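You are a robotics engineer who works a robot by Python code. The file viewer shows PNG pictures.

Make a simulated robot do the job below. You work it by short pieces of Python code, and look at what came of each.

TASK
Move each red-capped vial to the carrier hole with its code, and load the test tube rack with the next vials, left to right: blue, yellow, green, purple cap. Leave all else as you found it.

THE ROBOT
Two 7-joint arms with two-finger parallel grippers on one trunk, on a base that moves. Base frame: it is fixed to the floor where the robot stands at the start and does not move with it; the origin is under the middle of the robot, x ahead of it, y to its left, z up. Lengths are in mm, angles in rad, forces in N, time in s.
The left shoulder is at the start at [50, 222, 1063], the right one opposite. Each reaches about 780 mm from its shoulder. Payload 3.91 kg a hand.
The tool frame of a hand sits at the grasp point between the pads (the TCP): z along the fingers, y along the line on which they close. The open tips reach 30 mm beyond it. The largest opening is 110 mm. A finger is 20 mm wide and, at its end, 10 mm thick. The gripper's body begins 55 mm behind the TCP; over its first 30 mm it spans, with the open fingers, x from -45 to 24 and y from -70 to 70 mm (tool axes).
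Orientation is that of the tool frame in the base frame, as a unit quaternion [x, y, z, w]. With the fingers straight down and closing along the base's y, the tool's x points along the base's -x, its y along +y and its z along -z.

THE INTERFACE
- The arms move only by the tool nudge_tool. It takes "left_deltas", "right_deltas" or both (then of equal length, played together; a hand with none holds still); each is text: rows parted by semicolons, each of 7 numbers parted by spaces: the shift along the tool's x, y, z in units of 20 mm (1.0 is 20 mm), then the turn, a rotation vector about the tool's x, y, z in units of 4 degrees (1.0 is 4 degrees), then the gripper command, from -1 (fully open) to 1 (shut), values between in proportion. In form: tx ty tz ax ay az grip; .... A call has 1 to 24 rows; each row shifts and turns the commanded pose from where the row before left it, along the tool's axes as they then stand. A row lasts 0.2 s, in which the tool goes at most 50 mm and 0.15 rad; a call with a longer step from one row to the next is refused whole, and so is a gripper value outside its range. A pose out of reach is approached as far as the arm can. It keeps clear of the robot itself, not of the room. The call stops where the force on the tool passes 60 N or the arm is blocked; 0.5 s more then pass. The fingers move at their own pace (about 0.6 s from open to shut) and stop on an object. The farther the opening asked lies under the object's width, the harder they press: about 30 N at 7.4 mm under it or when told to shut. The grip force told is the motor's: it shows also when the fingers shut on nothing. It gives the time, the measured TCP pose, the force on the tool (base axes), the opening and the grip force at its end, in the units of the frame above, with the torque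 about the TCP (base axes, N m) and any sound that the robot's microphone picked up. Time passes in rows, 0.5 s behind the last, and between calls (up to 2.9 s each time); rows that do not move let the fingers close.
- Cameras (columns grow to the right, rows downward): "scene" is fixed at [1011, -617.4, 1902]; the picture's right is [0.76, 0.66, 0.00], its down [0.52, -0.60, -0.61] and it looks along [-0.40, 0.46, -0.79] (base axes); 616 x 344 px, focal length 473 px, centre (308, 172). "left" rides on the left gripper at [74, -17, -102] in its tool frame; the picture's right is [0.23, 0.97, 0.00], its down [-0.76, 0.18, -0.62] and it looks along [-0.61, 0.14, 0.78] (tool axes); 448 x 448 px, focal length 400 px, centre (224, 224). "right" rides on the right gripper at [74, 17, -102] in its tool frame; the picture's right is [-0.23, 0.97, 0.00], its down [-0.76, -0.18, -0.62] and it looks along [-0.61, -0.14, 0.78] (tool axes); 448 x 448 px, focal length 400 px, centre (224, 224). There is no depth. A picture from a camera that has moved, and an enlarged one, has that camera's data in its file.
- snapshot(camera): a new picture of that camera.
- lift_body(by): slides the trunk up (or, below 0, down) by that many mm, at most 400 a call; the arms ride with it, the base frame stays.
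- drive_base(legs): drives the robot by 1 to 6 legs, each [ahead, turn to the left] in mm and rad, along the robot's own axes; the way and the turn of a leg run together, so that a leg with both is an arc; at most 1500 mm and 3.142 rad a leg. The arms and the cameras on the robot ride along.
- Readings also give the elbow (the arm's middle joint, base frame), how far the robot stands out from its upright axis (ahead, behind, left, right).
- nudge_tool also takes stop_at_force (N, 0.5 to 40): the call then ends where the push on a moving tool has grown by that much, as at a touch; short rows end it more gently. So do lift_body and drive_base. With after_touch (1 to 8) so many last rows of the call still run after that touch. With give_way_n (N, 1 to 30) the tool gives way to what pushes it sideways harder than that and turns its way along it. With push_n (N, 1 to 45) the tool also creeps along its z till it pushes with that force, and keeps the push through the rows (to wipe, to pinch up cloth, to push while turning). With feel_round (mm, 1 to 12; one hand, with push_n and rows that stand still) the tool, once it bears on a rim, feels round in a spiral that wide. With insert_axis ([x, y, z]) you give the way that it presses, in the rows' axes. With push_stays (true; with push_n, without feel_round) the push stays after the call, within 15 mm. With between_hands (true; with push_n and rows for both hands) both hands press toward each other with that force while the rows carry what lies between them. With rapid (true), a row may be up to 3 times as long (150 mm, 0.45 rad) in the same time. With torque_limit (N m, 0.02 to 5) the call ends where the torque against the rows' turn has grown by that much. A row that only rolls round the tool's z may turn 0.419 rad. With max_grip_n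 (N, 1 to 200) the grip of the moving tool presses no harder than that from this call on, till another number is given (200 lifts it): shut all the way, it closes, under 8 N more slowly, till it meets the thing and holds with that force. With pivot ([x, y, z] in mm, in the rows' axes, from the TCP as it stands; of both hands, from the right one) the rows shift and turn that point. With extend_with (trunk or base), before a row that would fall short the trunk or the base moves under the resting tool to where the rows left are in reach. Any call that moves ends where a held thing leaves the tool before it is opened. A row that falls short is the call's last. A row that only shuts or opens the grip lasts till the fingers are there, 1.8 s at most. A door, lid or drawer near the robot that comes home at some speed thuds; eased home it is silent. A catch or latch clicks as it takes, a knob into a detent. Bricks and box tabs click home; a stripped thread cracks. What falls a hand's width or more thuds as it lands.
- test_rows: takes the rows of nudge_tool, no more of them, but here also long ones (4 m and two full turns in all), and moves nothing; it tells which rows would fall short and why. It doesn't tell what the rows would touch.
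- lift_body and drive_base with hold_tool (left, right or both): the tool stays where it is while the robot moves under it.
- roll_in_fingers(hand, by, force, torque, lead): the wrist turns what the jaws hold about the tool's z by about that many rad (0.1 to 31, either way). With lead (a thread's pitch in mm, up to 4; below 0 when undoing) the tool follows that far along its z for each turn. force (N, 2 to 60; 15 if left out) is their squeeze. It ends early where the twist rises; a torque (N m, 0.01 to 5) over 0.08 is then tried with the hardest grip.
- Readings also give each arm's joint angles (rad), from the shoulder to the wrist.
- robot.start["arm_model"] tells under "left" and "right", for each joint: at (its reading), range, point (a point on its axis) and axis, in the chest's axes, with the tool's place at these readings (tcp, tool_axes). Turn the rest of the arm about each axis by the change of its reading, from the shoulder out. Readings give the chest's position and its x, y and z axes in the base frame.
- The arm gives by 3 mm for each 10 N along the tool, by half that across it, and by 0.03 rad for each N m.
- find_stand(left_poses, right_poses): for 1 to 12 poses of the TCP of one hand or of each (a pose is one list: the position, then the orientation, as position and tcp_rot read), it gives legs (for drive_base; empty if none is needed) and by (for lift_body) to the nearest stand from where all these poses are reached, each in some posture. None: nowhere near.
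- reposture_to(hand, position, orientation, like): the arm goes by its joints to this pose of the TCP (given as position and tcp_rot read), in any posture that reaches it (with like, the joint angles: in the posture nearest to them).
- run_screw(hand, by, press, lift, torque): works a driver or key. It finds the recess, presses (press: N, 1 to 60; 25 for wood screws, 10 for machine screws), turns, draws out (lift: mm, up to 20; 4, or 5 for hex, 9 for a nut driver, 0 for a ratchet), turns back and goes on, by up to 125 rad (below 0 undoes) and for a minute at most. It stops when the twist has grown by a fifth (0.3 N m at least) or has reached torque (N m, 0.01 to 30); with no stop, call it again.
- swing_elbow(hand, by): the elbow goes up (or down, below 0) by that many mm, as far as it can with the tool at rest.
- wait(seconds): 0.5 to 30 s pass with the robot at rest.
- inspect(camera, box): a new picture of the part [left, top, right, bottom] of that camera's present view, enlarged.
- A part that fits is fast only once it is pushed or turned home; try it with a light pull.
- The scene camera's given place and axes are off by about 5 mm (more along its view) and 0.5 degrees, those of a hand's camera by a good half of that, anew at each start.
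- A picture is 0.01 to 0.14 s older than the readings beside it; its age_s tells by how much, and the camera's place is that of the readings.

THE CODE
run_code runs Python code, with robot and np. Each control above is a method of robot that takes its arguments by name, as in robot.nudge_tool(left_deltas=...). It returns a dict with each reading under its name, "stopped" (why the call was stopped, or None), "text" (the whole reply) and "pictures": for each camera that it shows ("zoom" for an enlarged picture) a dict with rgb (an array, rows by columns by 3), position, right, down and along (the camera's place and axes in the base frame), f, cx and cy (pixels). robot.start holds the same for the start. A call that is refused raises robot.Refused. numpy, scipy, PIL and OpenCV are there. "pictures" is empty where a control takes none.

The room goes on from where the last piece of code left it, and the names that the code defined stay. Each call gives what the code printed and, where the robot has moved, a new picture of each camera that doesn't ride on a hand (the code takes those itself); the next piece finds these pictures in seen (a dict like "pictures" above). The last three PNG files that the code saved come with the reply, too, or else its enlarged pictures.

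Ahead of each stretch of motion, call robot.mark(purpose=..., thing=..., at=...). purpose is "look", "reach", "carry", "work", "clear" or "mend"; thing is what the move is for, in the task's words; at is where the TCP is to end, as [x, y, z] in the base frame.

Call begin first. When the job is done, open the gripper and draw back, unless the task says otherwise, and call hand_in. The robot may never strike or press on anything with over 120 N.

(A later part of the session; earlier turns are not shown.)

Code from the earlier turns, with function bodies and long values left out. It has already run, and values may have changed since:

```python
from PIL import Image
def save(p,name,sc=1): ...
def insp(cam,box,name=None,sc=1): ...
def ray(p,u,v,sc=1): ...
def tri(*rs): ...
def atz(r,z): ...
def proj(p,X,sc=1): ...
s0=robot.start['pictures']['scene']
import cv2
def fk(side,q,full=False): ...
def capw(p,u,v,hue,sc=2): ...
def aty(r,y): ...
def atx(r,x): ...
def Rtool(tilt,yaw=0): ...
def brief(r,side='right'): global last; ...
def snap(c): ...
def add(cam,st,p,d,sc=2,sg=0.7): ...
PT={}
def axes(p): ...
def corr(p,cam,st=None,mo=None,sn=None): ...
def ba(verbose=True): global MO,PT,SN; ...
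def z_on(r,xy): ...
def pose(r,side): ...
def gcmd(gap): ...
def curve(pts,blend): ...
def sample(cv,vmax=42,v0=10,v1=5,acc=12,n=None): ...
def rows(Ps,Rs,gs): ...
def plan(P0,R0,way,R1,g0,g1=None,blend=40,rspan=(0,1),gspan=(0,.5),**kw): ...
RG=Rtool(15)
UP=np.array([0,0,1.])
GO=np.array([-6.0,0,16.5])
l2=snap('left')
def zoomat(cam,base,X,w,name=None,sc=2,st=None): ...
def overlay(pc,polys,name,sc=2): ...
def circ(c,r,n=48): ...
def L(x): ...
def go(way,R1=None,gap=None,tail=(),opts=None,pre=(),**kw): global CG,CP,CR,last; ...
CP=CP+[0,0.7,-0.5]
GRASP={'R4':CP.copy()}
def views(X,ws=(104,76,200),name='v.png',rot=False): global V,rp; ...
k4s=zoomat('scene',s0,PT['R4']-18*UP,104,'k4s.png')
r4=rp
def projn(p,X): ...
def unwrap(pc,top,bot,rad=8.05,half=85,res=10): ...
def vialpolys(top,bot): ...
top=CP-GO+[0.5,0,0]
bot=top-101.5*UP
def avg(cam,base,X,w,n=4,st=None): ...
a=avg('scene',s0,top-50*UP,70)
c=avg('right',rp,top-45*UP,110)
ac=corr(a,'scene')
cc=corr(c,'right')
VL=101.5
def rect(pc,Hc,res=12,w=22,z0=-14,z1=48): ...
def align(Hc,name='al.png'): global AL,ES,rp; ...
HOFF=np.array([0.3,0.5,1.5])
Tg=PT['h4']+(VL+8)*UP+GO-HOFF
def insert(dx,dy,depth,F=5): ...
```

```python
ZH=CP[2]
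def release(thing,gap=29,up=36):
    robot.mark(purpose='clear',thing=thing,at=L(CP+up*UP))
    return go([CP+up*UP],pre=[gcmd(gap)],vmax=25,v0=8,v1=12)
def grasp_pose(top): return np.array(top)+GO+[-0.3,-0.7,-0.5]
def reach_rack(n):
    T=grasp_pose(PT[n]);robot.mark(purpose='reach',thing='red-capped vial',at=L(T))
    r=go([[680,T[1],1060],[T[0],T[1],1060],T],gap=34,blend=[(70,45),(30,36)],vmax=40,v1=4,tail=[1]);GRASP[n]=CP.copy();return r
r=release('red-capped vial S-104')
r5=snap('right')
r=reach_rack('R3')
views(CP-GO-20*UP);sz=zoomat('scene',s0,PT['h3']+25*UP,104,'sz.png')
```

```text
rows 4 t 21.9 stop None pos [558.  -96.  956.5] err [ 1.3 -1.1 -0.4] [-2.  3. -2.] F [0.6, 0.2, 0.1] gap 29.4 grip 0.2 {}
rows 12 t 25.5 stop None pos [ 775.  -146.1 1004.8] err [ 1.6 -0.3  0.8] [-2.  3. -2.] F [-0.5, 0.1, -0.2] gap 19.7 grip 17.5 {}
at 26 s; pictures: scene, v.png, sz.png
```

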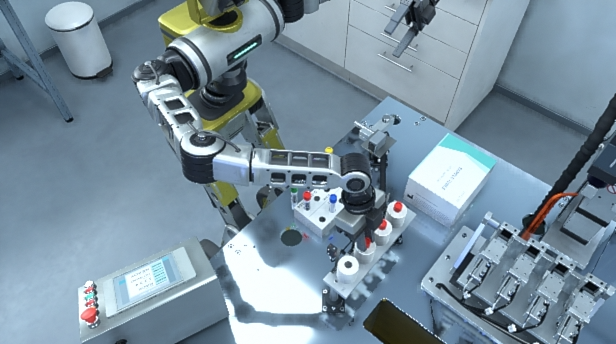

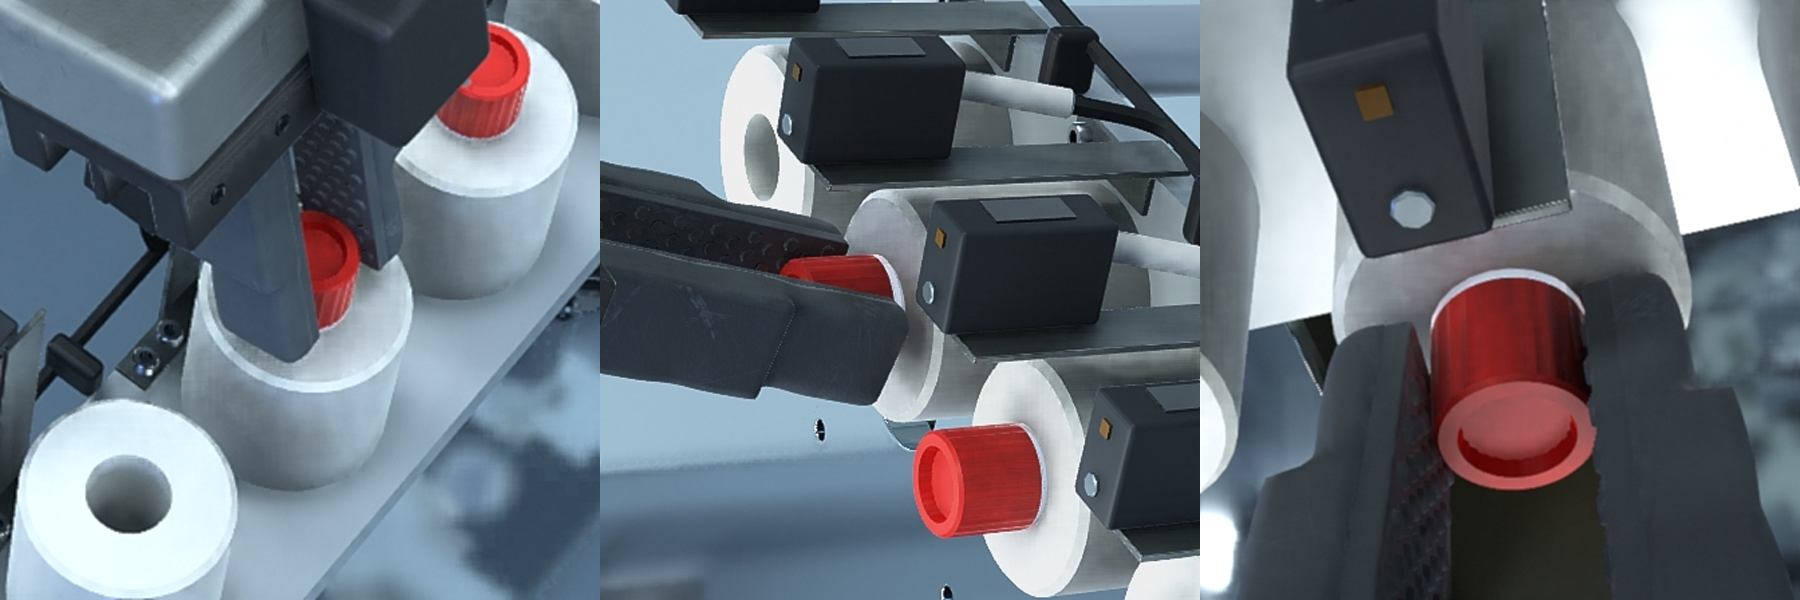

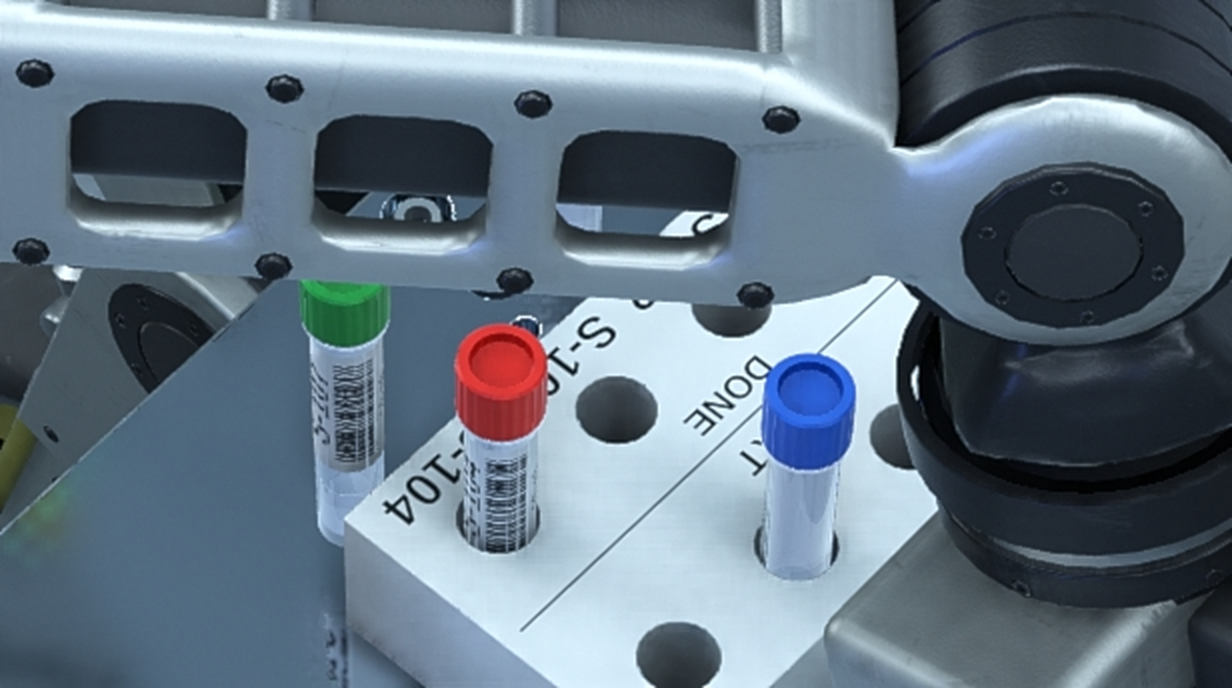

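```python
def lift_read(xy):
    W=np.array([xy[0],xy[1],CP[2]+126])
    robot.mark(purpose='carry',thing='red-capped vial',at=L(W))
    r=go([CP+126*UP,W],blend=[(30,20)],vmax=32,v0=6,acc=8)
    readlabel()
def readlabel():
    views(CP-GO-55*UP)
    top=CP-GO+HOFF;bot=top-VL*UP
    ims=[unwrap(corr(avg(c,b,top-48*UP,w,n=2,st=st),c,st),top,bot) for c,b,w,st in(('scene',s0,70,None),('left',l2,76,'l2'),('right',rp,110,None))]
    Image.fromarray(np.vstack(ims)).save('u.png')
HOFF=np.array([0.8,0.5,1.8])
lift_read((700,-108))
k3s=zoomat('scene',s0,PT['R3']-18*UP,104,'k3s.png');r6=rp
```

```text
rows 10 t 27.9 stop None pos [ 702.3 -106.9 1130.2] err [2.3 1.1 0.2] [-2.  3. -2.] F [0.4, -0.7, 0.0] gap 19.7 grip 17.3 {}
at 28 s; pictures: scene, v.png, u.png, k3s.png
```

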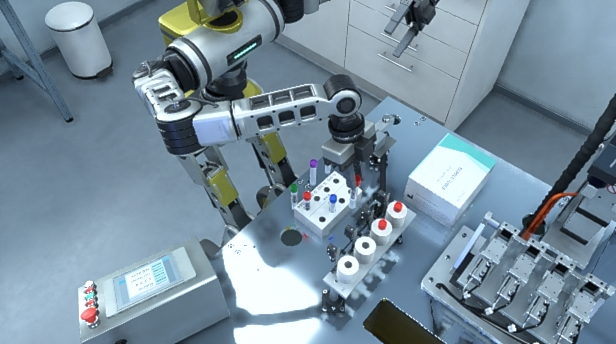

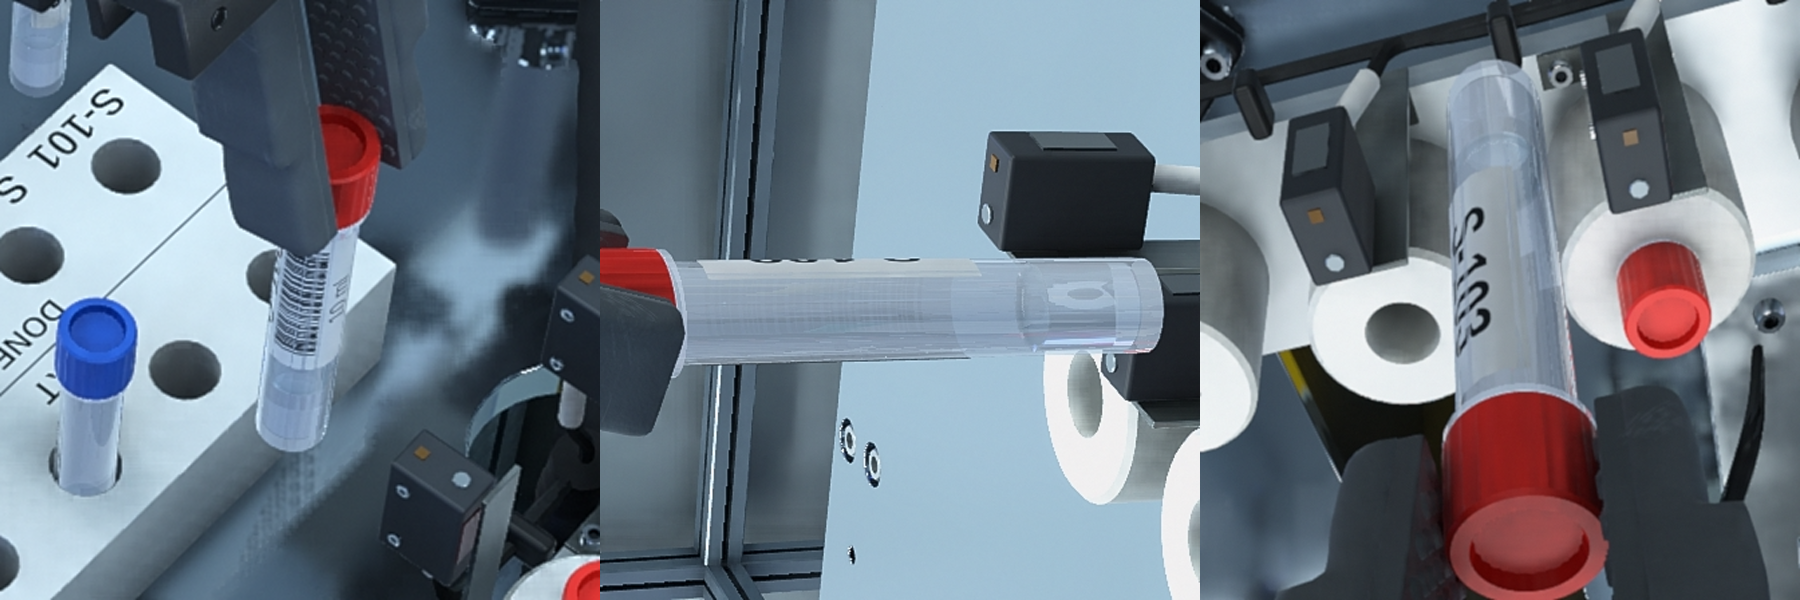

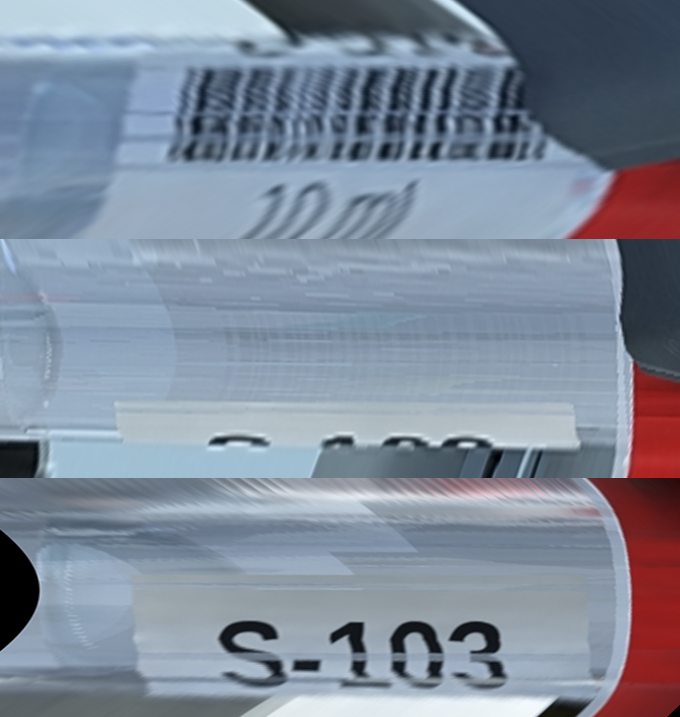

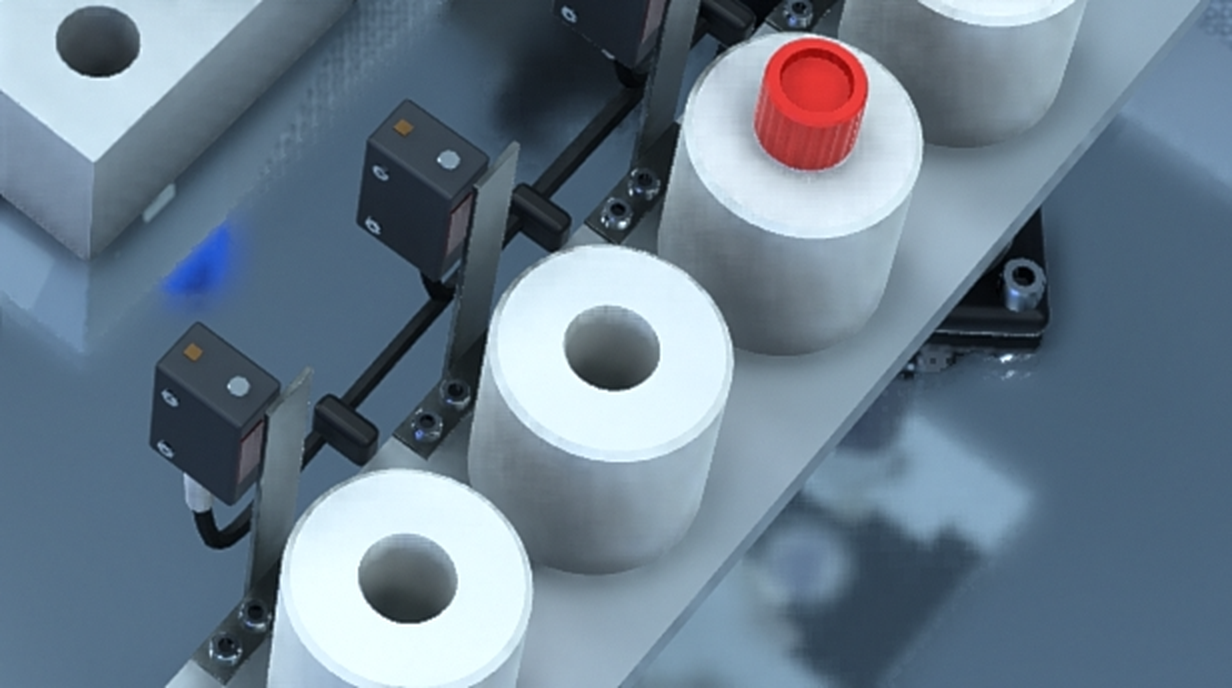

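```python
add('scene','s',k3s,dict(K3=(612,348)))
add('right','r6',V['right'],dict(K3=(202,333),se3=(134,263),se2=(439,189),R2=(468,321)),sc=600/448)
def to_hole(h,code):
    Tg=PT[h]+(VL+8)*UP+GO-HOFF
    robot.mark(purpose='carry',thing='red-capped vial '+code,at=L([Tg[0],Tg[1],ZH]))
    r=go([Tg+90*UP,Tg],blend=[(60,45)],vmax=38)
    align(PT[h])
to_hole('h3','S-103')
```

```text
rows 10 t 30.4 stop None pos [559.3 -57.  970.6] err [ 1.7 -2.1  0.7] [-2.  3. -2.] F [0.4, -0.1, 0.1] gap 19.7 grip 17.9 {}
image right dirs [array([0.78, 0.62]), array([-0.97, -0.23]), array([-0.15, -0.99])] centres at 264, 792, 1320; 12 px/mm
at 30 s; pictures: scene, al.png
```

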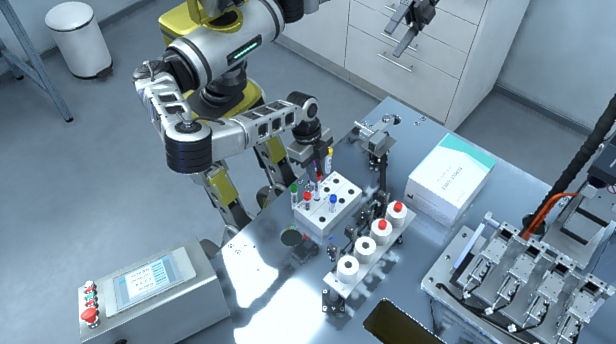

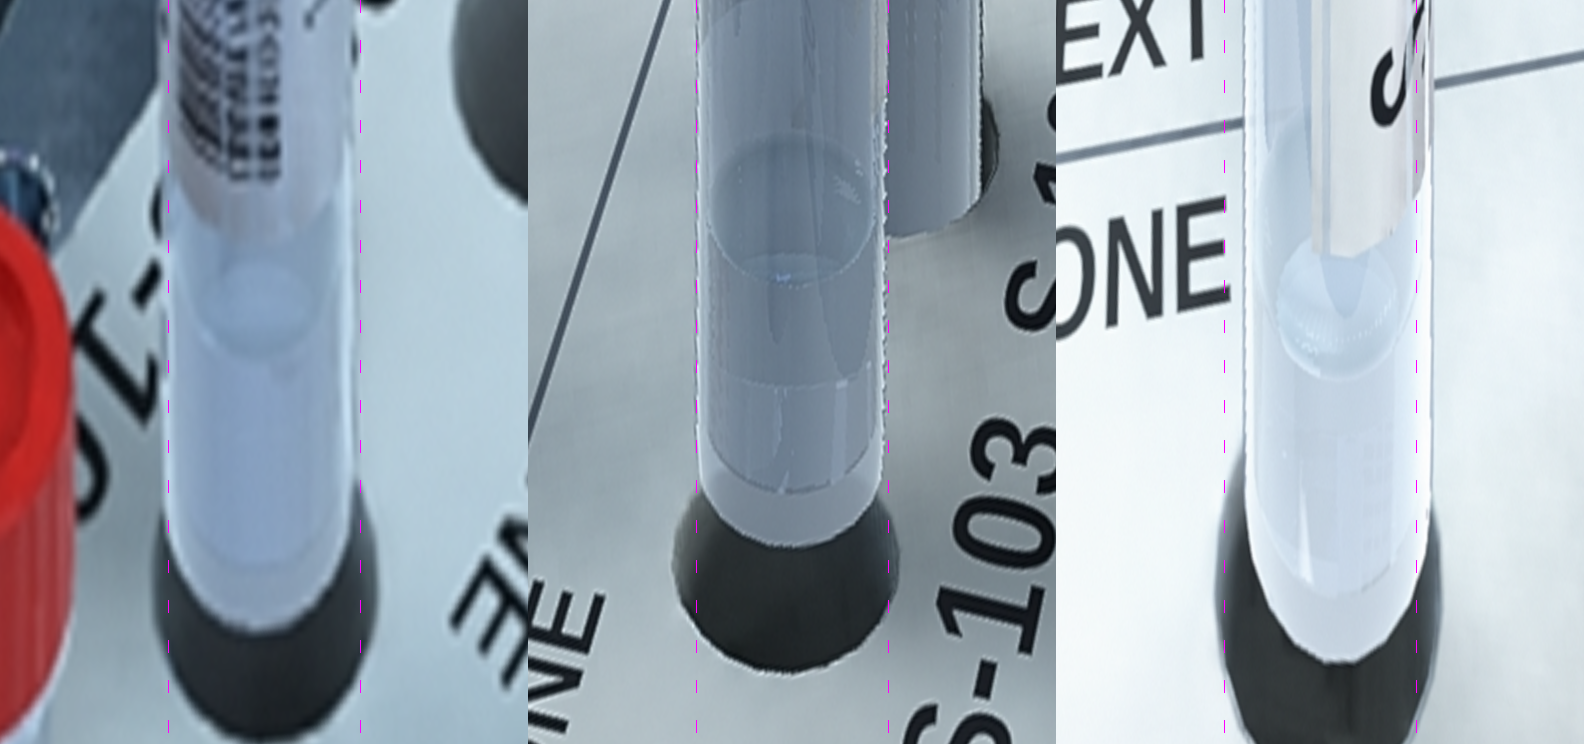

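```python
r=insert(0.2,0.8,49.3)
def seated(r,z): 
    return abs(r['right_position'][2]-z)<2.5 and np.linalg.norm(r['right_wrist_force'][:2])<3
views(CP-GO-40*UP,name='v0.png')
print(seated(r,ZH))
```

```text
rows 12 t 33.2 stop None pos [558.4 -55.  921.1] err [ 0.6 -0.9  0.5] [-2.  1. -2.] F [-0.3, 0.4, 2.3] gap 19.7 grip 17.9 {}
True
at 33 s; pictures: scene, v0.png
```

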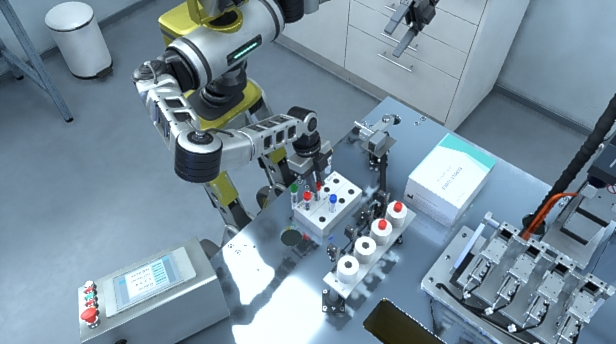

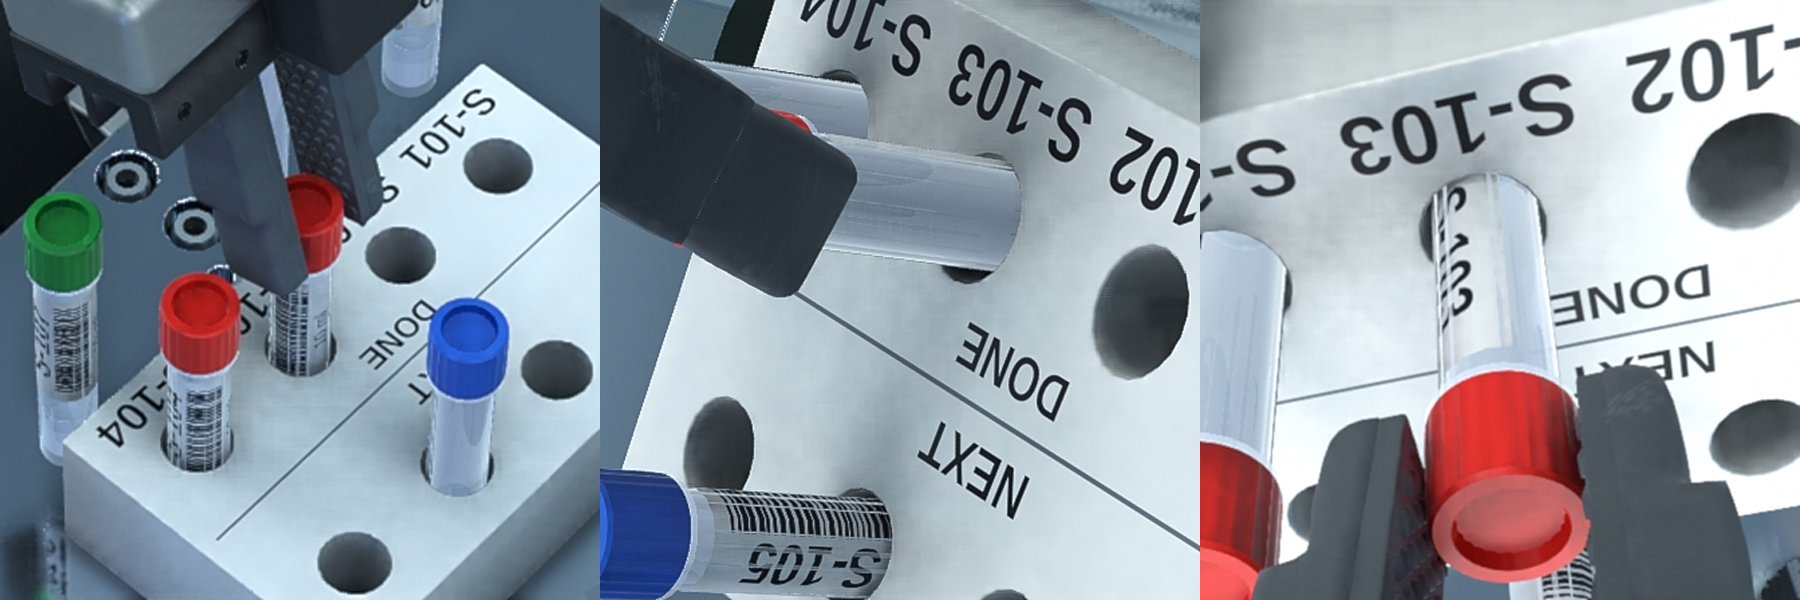

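```python
r=release('red-capped vial S-103',gap=28)
r=reach_rack('R2')
def held(r): return r['stopped'] is None and 17.5<r['right_finger_gap']<21 and r['right_grasp_force']>10 and np.linalg.norm(r['right_wrist_force'])<4
assert held(r)
lift_read((700,-55))
k2s=zoomat('scene',s0,PT['R2']-18*UP,104,'k2s.png');r7=rp
```

```text
rows 4 t 34.6 stop None pos [556.9 -52.6 958.3] err [-0.9  1.5  1.7] [-2.  1. -2.] F [-0.5, 0.5, -0.1] gap 28.2 grip 0.1 {}
rows 12 t 38.1 stop None pos [ 773.8  -81.9 1002. ] err [ 0.9  1.5 -1.9] [ 2.  5. -2.] F [-0.4, -0.6, 0.2] gap 19.4 grip 18.2 {}
rows 10 t 40.6 stop None pos [ 702.1  -56.9 1129.5] err [ 2.1 -1.9 -0.4] [ 3.  3. -4.] F [0.2, -0.2, -0.1] gap 19.4 grip 17.8 {}
at 41 s; pictures: scene, v.png, u.png, k2s.png
```

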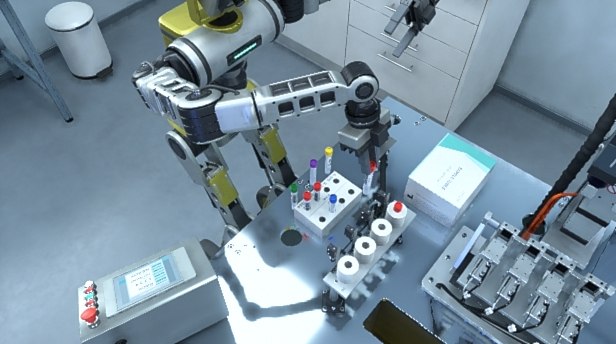

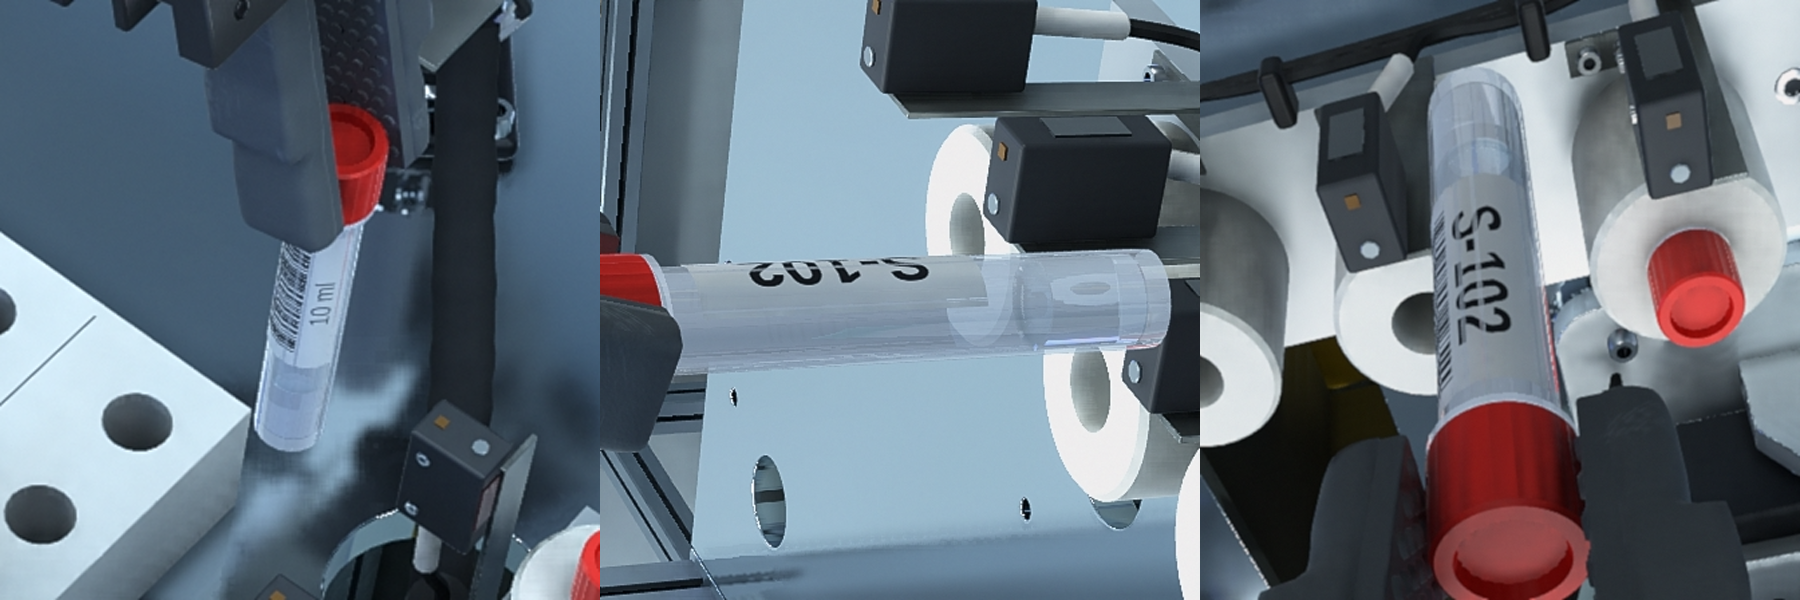

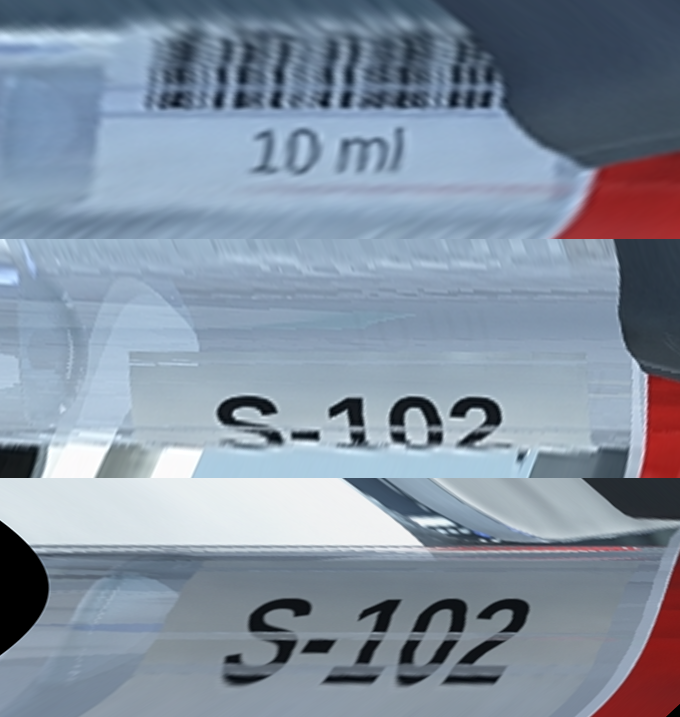

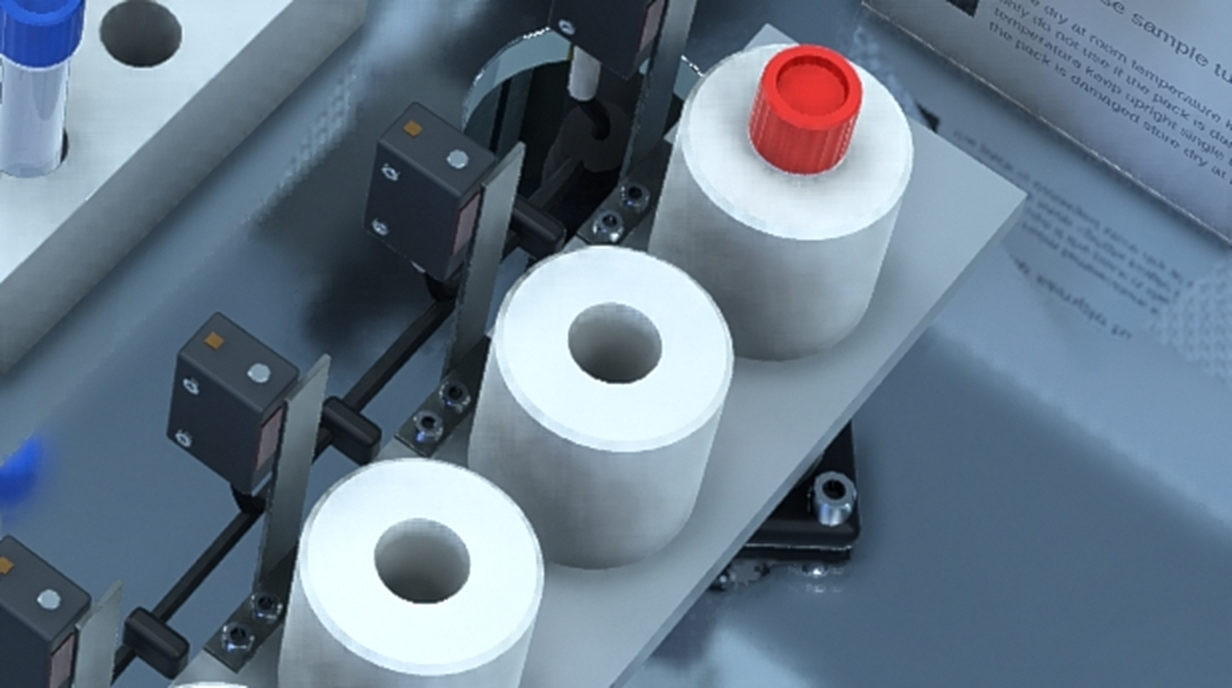

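```python
add('scene','s',k2s,dict(K2=(615,343)))
add('right','r7',V['right'],dict(se2=(169,250),se1=(480,174),R1=(501,308)),sc=600/448)
to_hole('h2','S-102')
```

```text
rows 10 t 43.0 stop None pos [560.  -14.6 969.8] err [ 1.5  0.3 -0.1] [ 3.  5. -4.] F [-1.1, -0.1, 0.1] gap 19.4 grip 18.1 {}
image right dirs [array([0.8 , 0.59]), array([-0.97, -0.25]), array([-0.16, -0.99])] centres at 264, 792, 1320; 12 px/mm
at 43 s; pictures: scene, al.png
```

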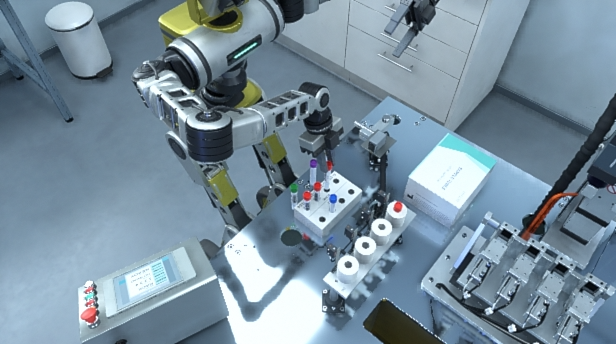

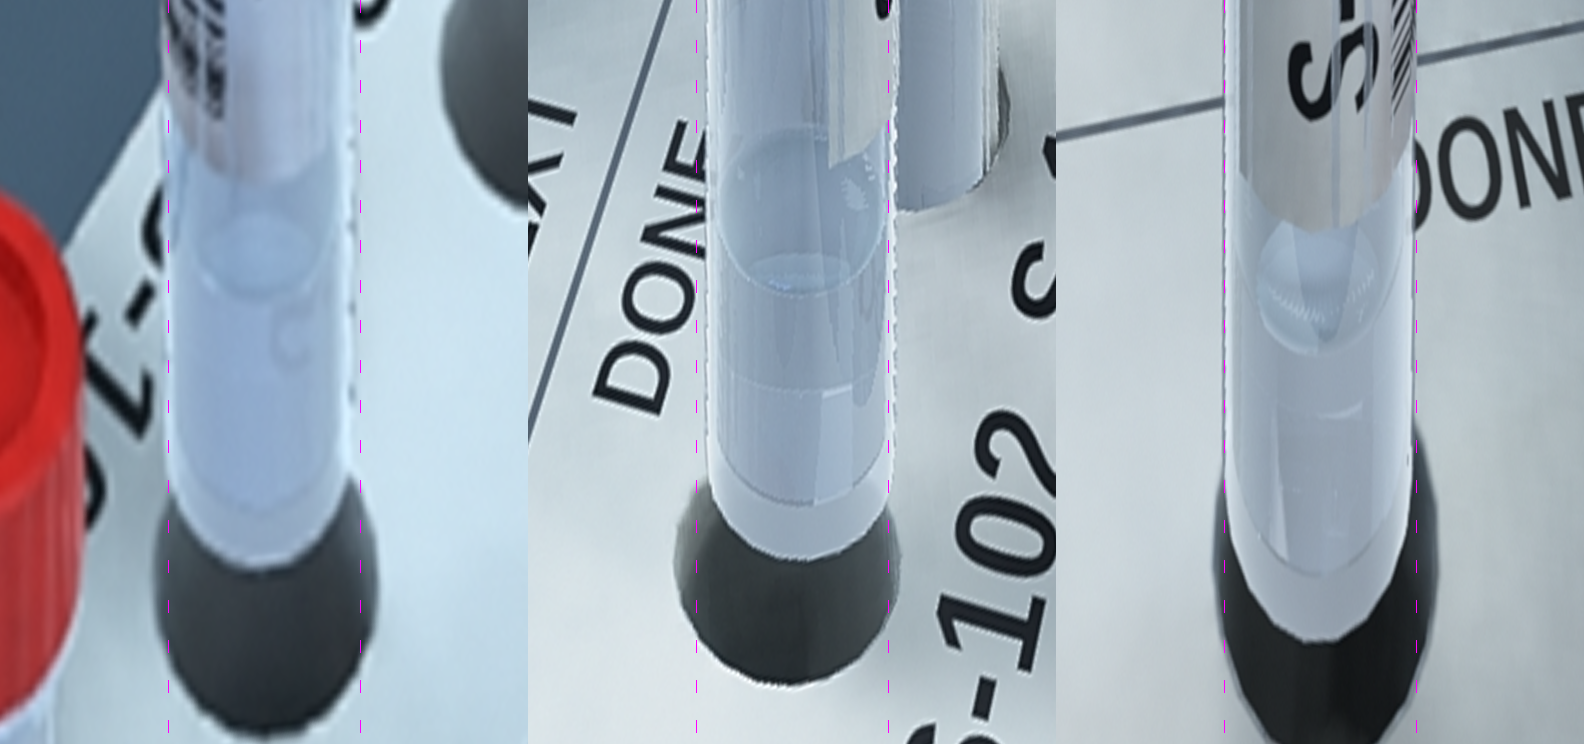

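```python
r=insert(1.4,-0.8,49.5)
views(CP-GO-40*UP,name='v0.png')
print(seated(r,ZH)); print(r['right_joint angles'],r['right_elbow'])
sz=zoomat('scene',s0,[570,50,980],130,'sz.png');l_=snap('left');save(l_,'l.png',2)
```

```text
rows 12 t 45.7 stop None pos [560.6 -16.  921.9] err [ 0.7 -0.3  1.5] [ 3.  7. -4.] F [-1.4, 0.2, 2.4] gap 19.4 grip 17.9 {}
True
[1.799, 0.267, -1.974, 1.922, -1.745, 1.196, -1.443] [498.7, -282.2, 1214.5]
at 46 s; pictures: scene, v0.png, sz.png, l.png
```

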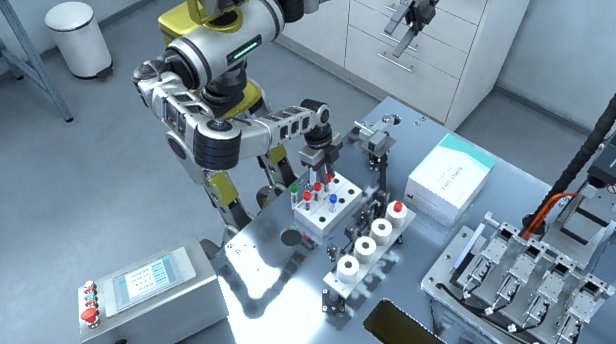

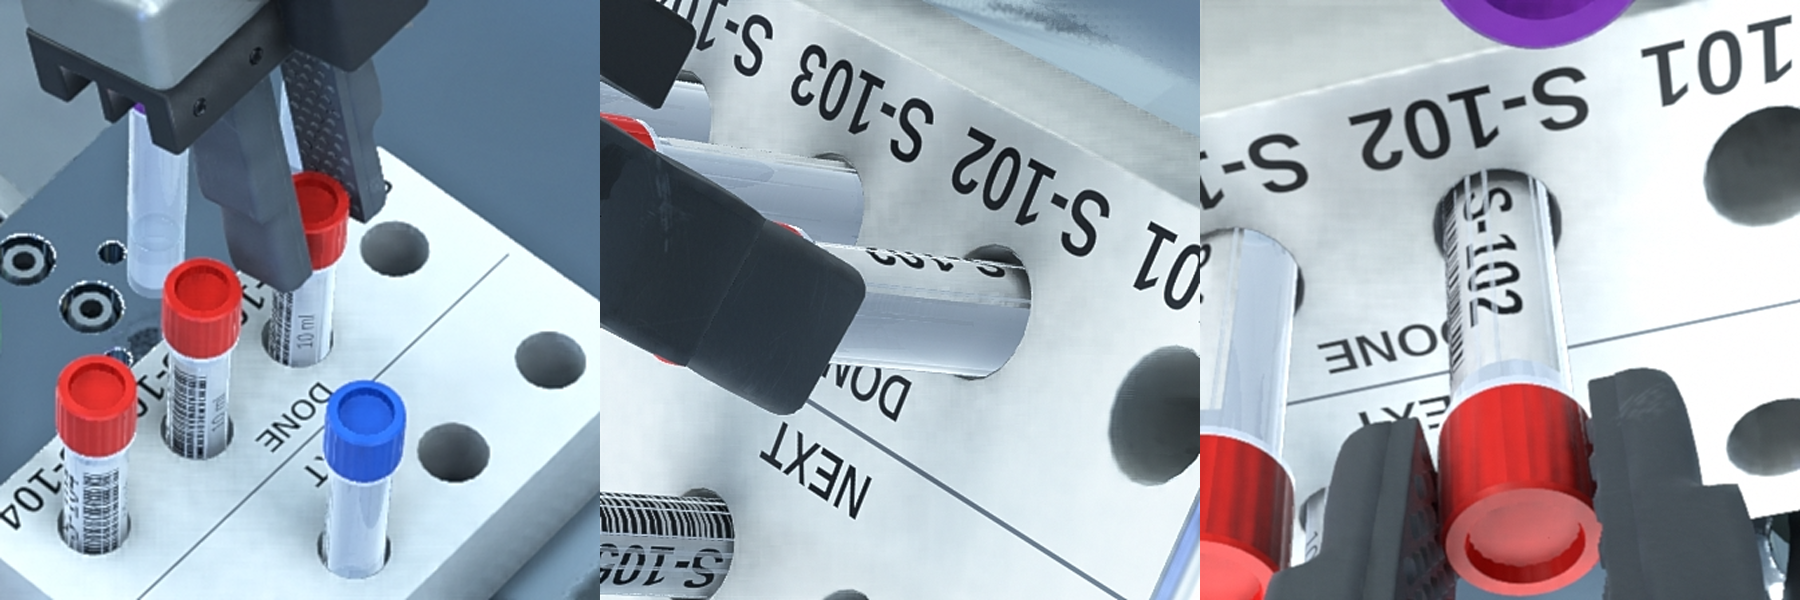

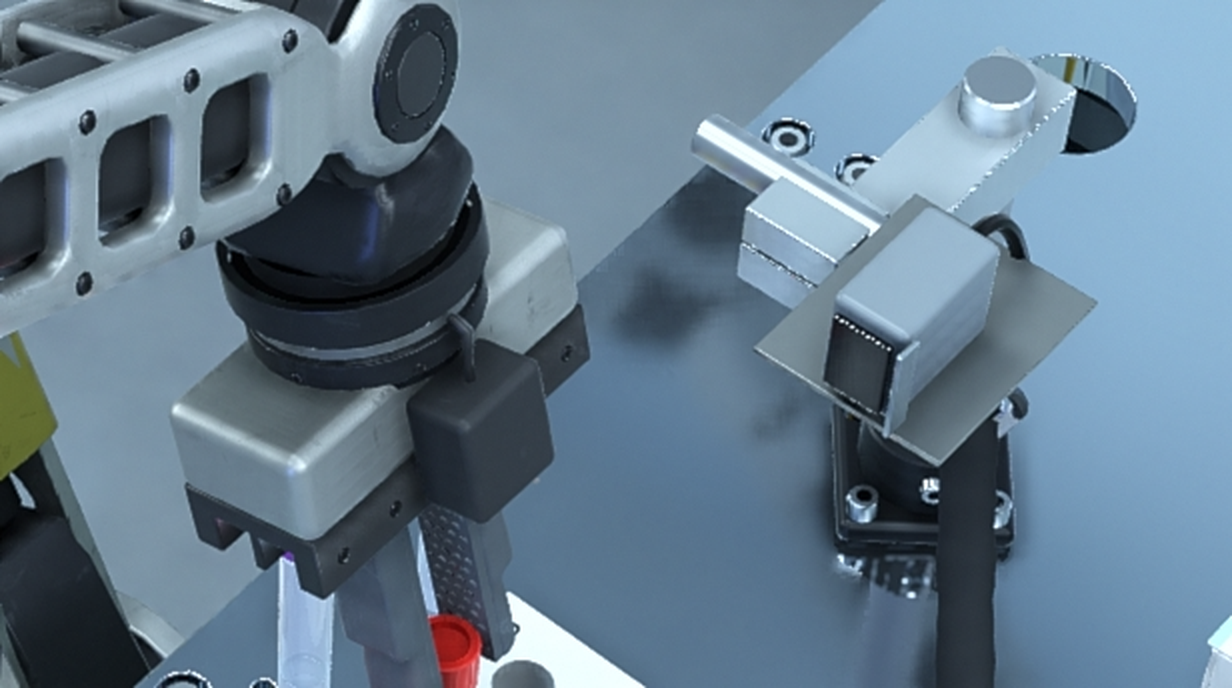

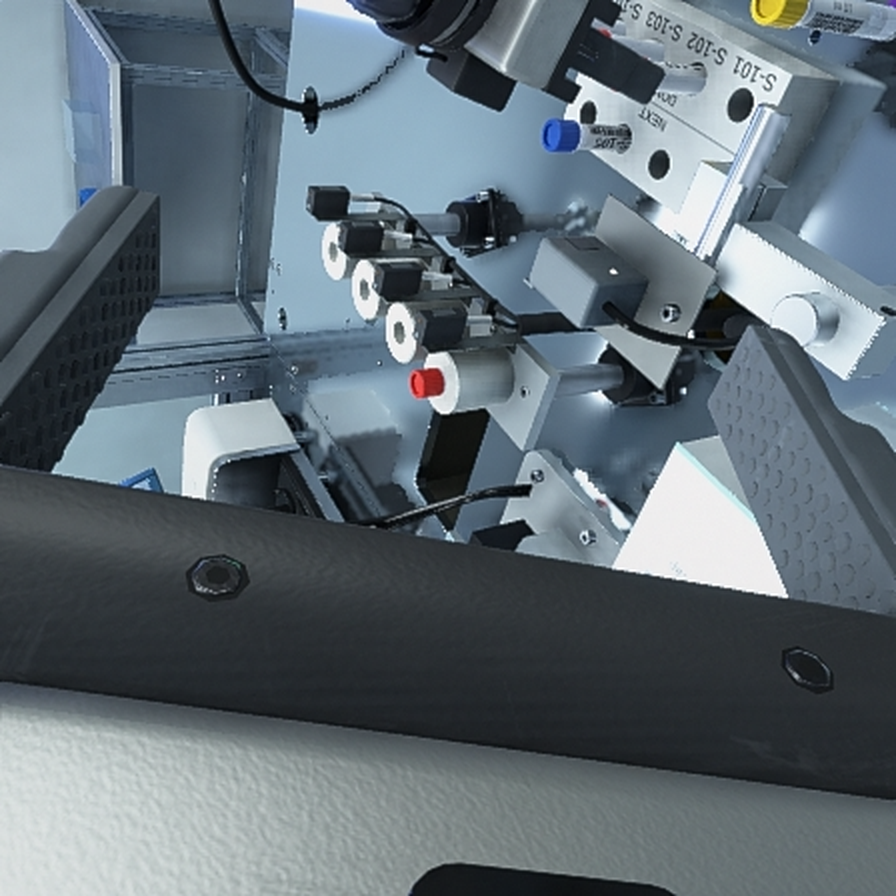

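```python
r=release('red-capped vial S-102',gap=28)
CR=pose(r,'right')[1]
T=grasp_pose(PT['R1']);robot.mark(purpose='reach',thing='red-capped vial',at=L(T))
r=go([[680,T[1],1060],[T[0],T[1],1060],T],R1=RG,rspan=(0,.6),gap=34,blend=[(70,45),(30,36)],vmax=40,v1=4,tail=[1]);GRASP['R1']=CP.copy()
assert held(r)
lift_read((690,-6))
k1s=zoomat('scene',s0,PT['R1']-18*UP,104,'k1s.png');r8=rp
```

```text
rows 4 t 47.1 stop None pos [561.6 -16.1 955.9] err [ 1.7 -0.4 -0.5] [-1.  3.  4.] F [0.0, 0.1, 0.0] gap 28.3 grip 0.0 {}
rows 12 t 50.5 stop None pos [ 772.8  -20.6 1003.9] err [ 0.5  0.2 -0.1] [ 1. -3. -8.] F [0.4, -0.1, -0.3] gap 19.2 grip 17.7 {}
rows 10 t 52.9 stop None pos [ 691.6   -6.8 1130. ] err [ 1.6 -0.8  0. ] [ 1. -3. -8.] F [-0.6, -0.8, 0.2] gap 19.2 grip 17.4 {}
at 53 s; pictures: scene, v.png, u.png, k1s.png
```

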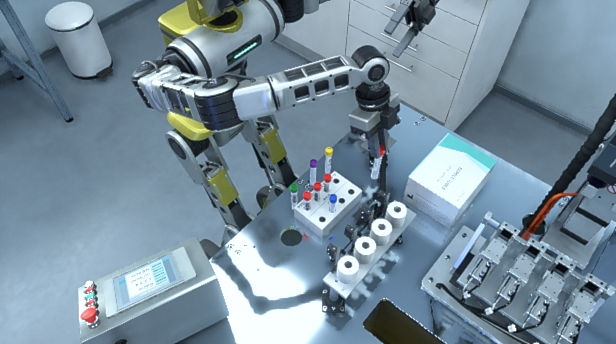

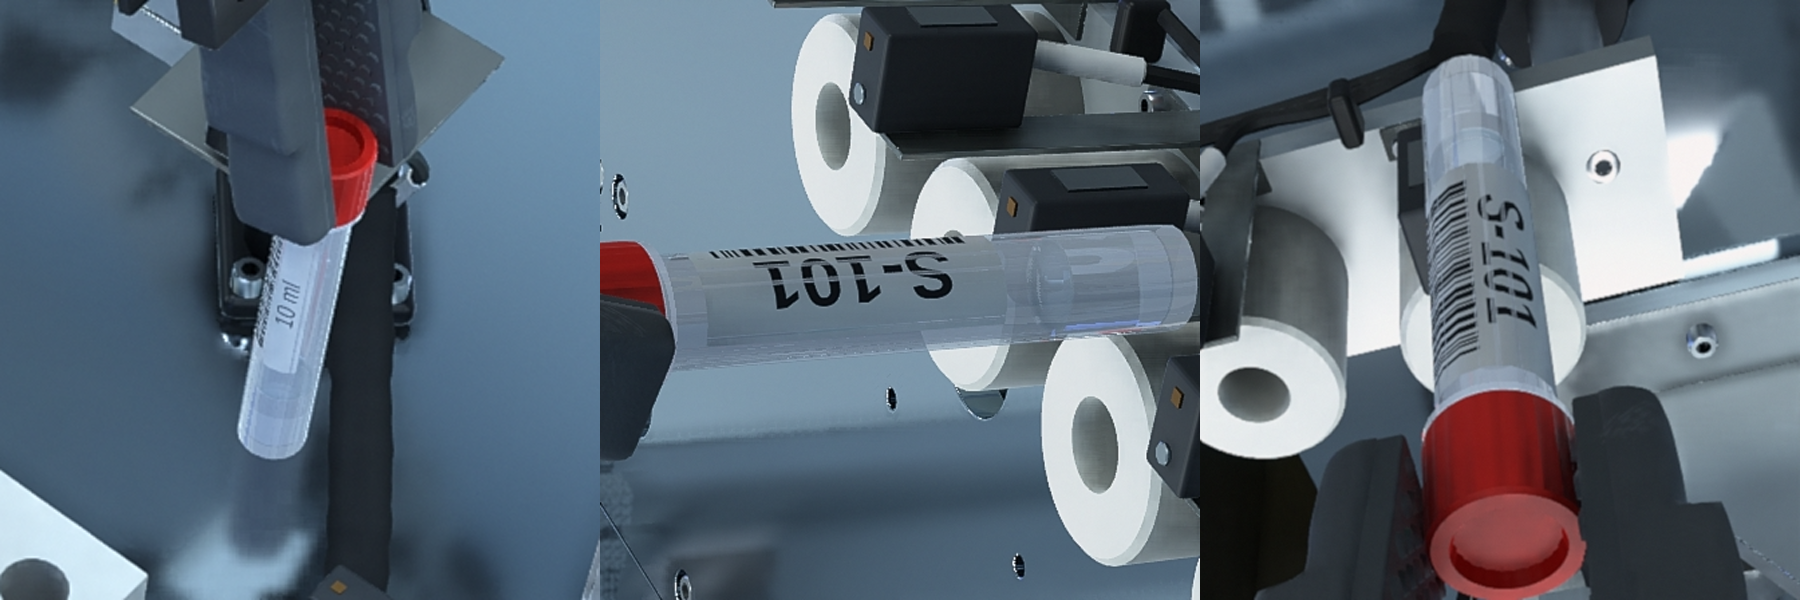

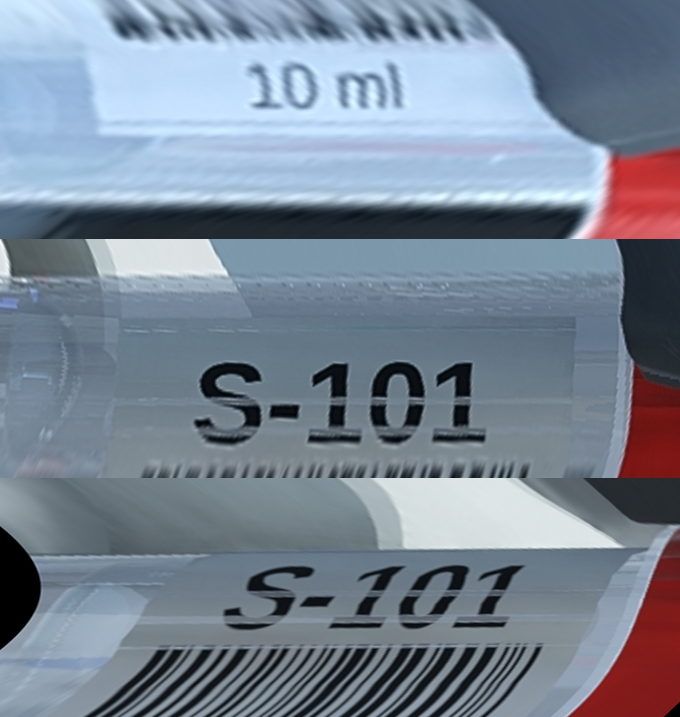

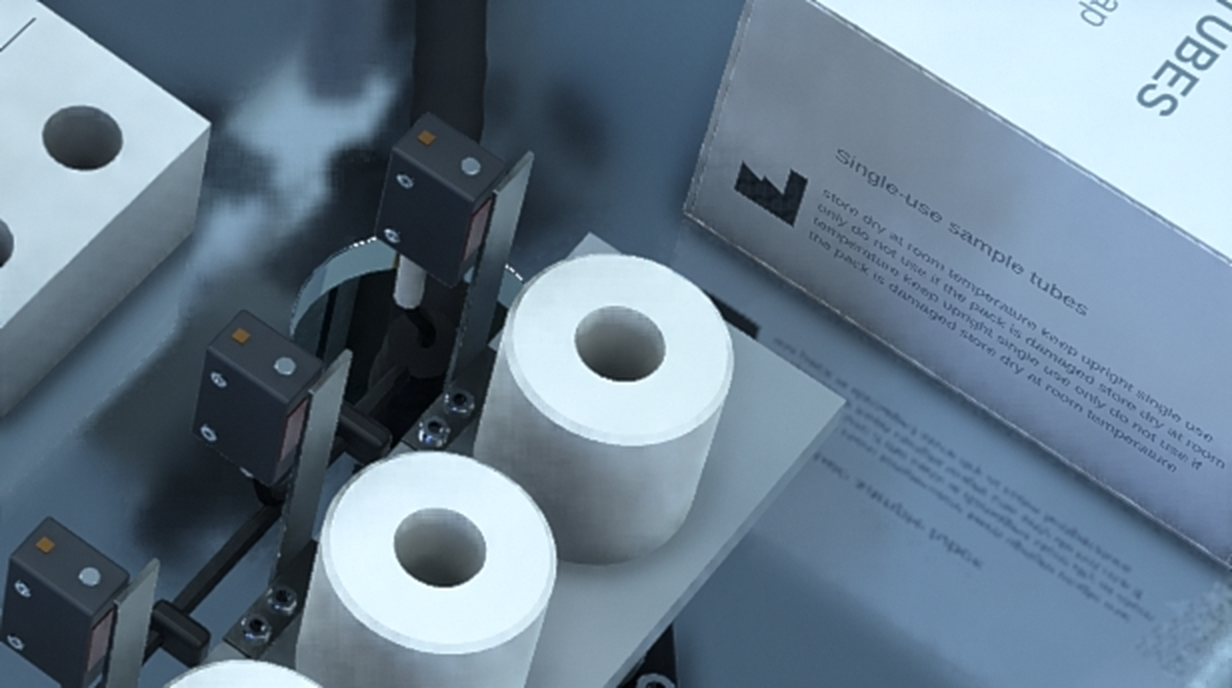

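```python
add('scene','s',k1s,dict(K1=(620,343)))
to_hole('h1','S-101')
l3a=insp('left',[135,85,275,225],'l3a.png',2)
```

```text
rows 9 t 55.1 stop None pos [560.6  24.1 969.7] err [ 1.1 -0.8 -0.2] [ 1. -3. -8.] F [-0.5, -0.5, -0.9] gap 19.2 grip 17.4 {}
image right dirs [array([0.82, 0.57]), array([-0.96, -0.28]), array([-0.17, -0.99])] centres at 264, 792, 1320; 12 px/mm
at 55 s; pictures: scene, al.png, l3a.png
```

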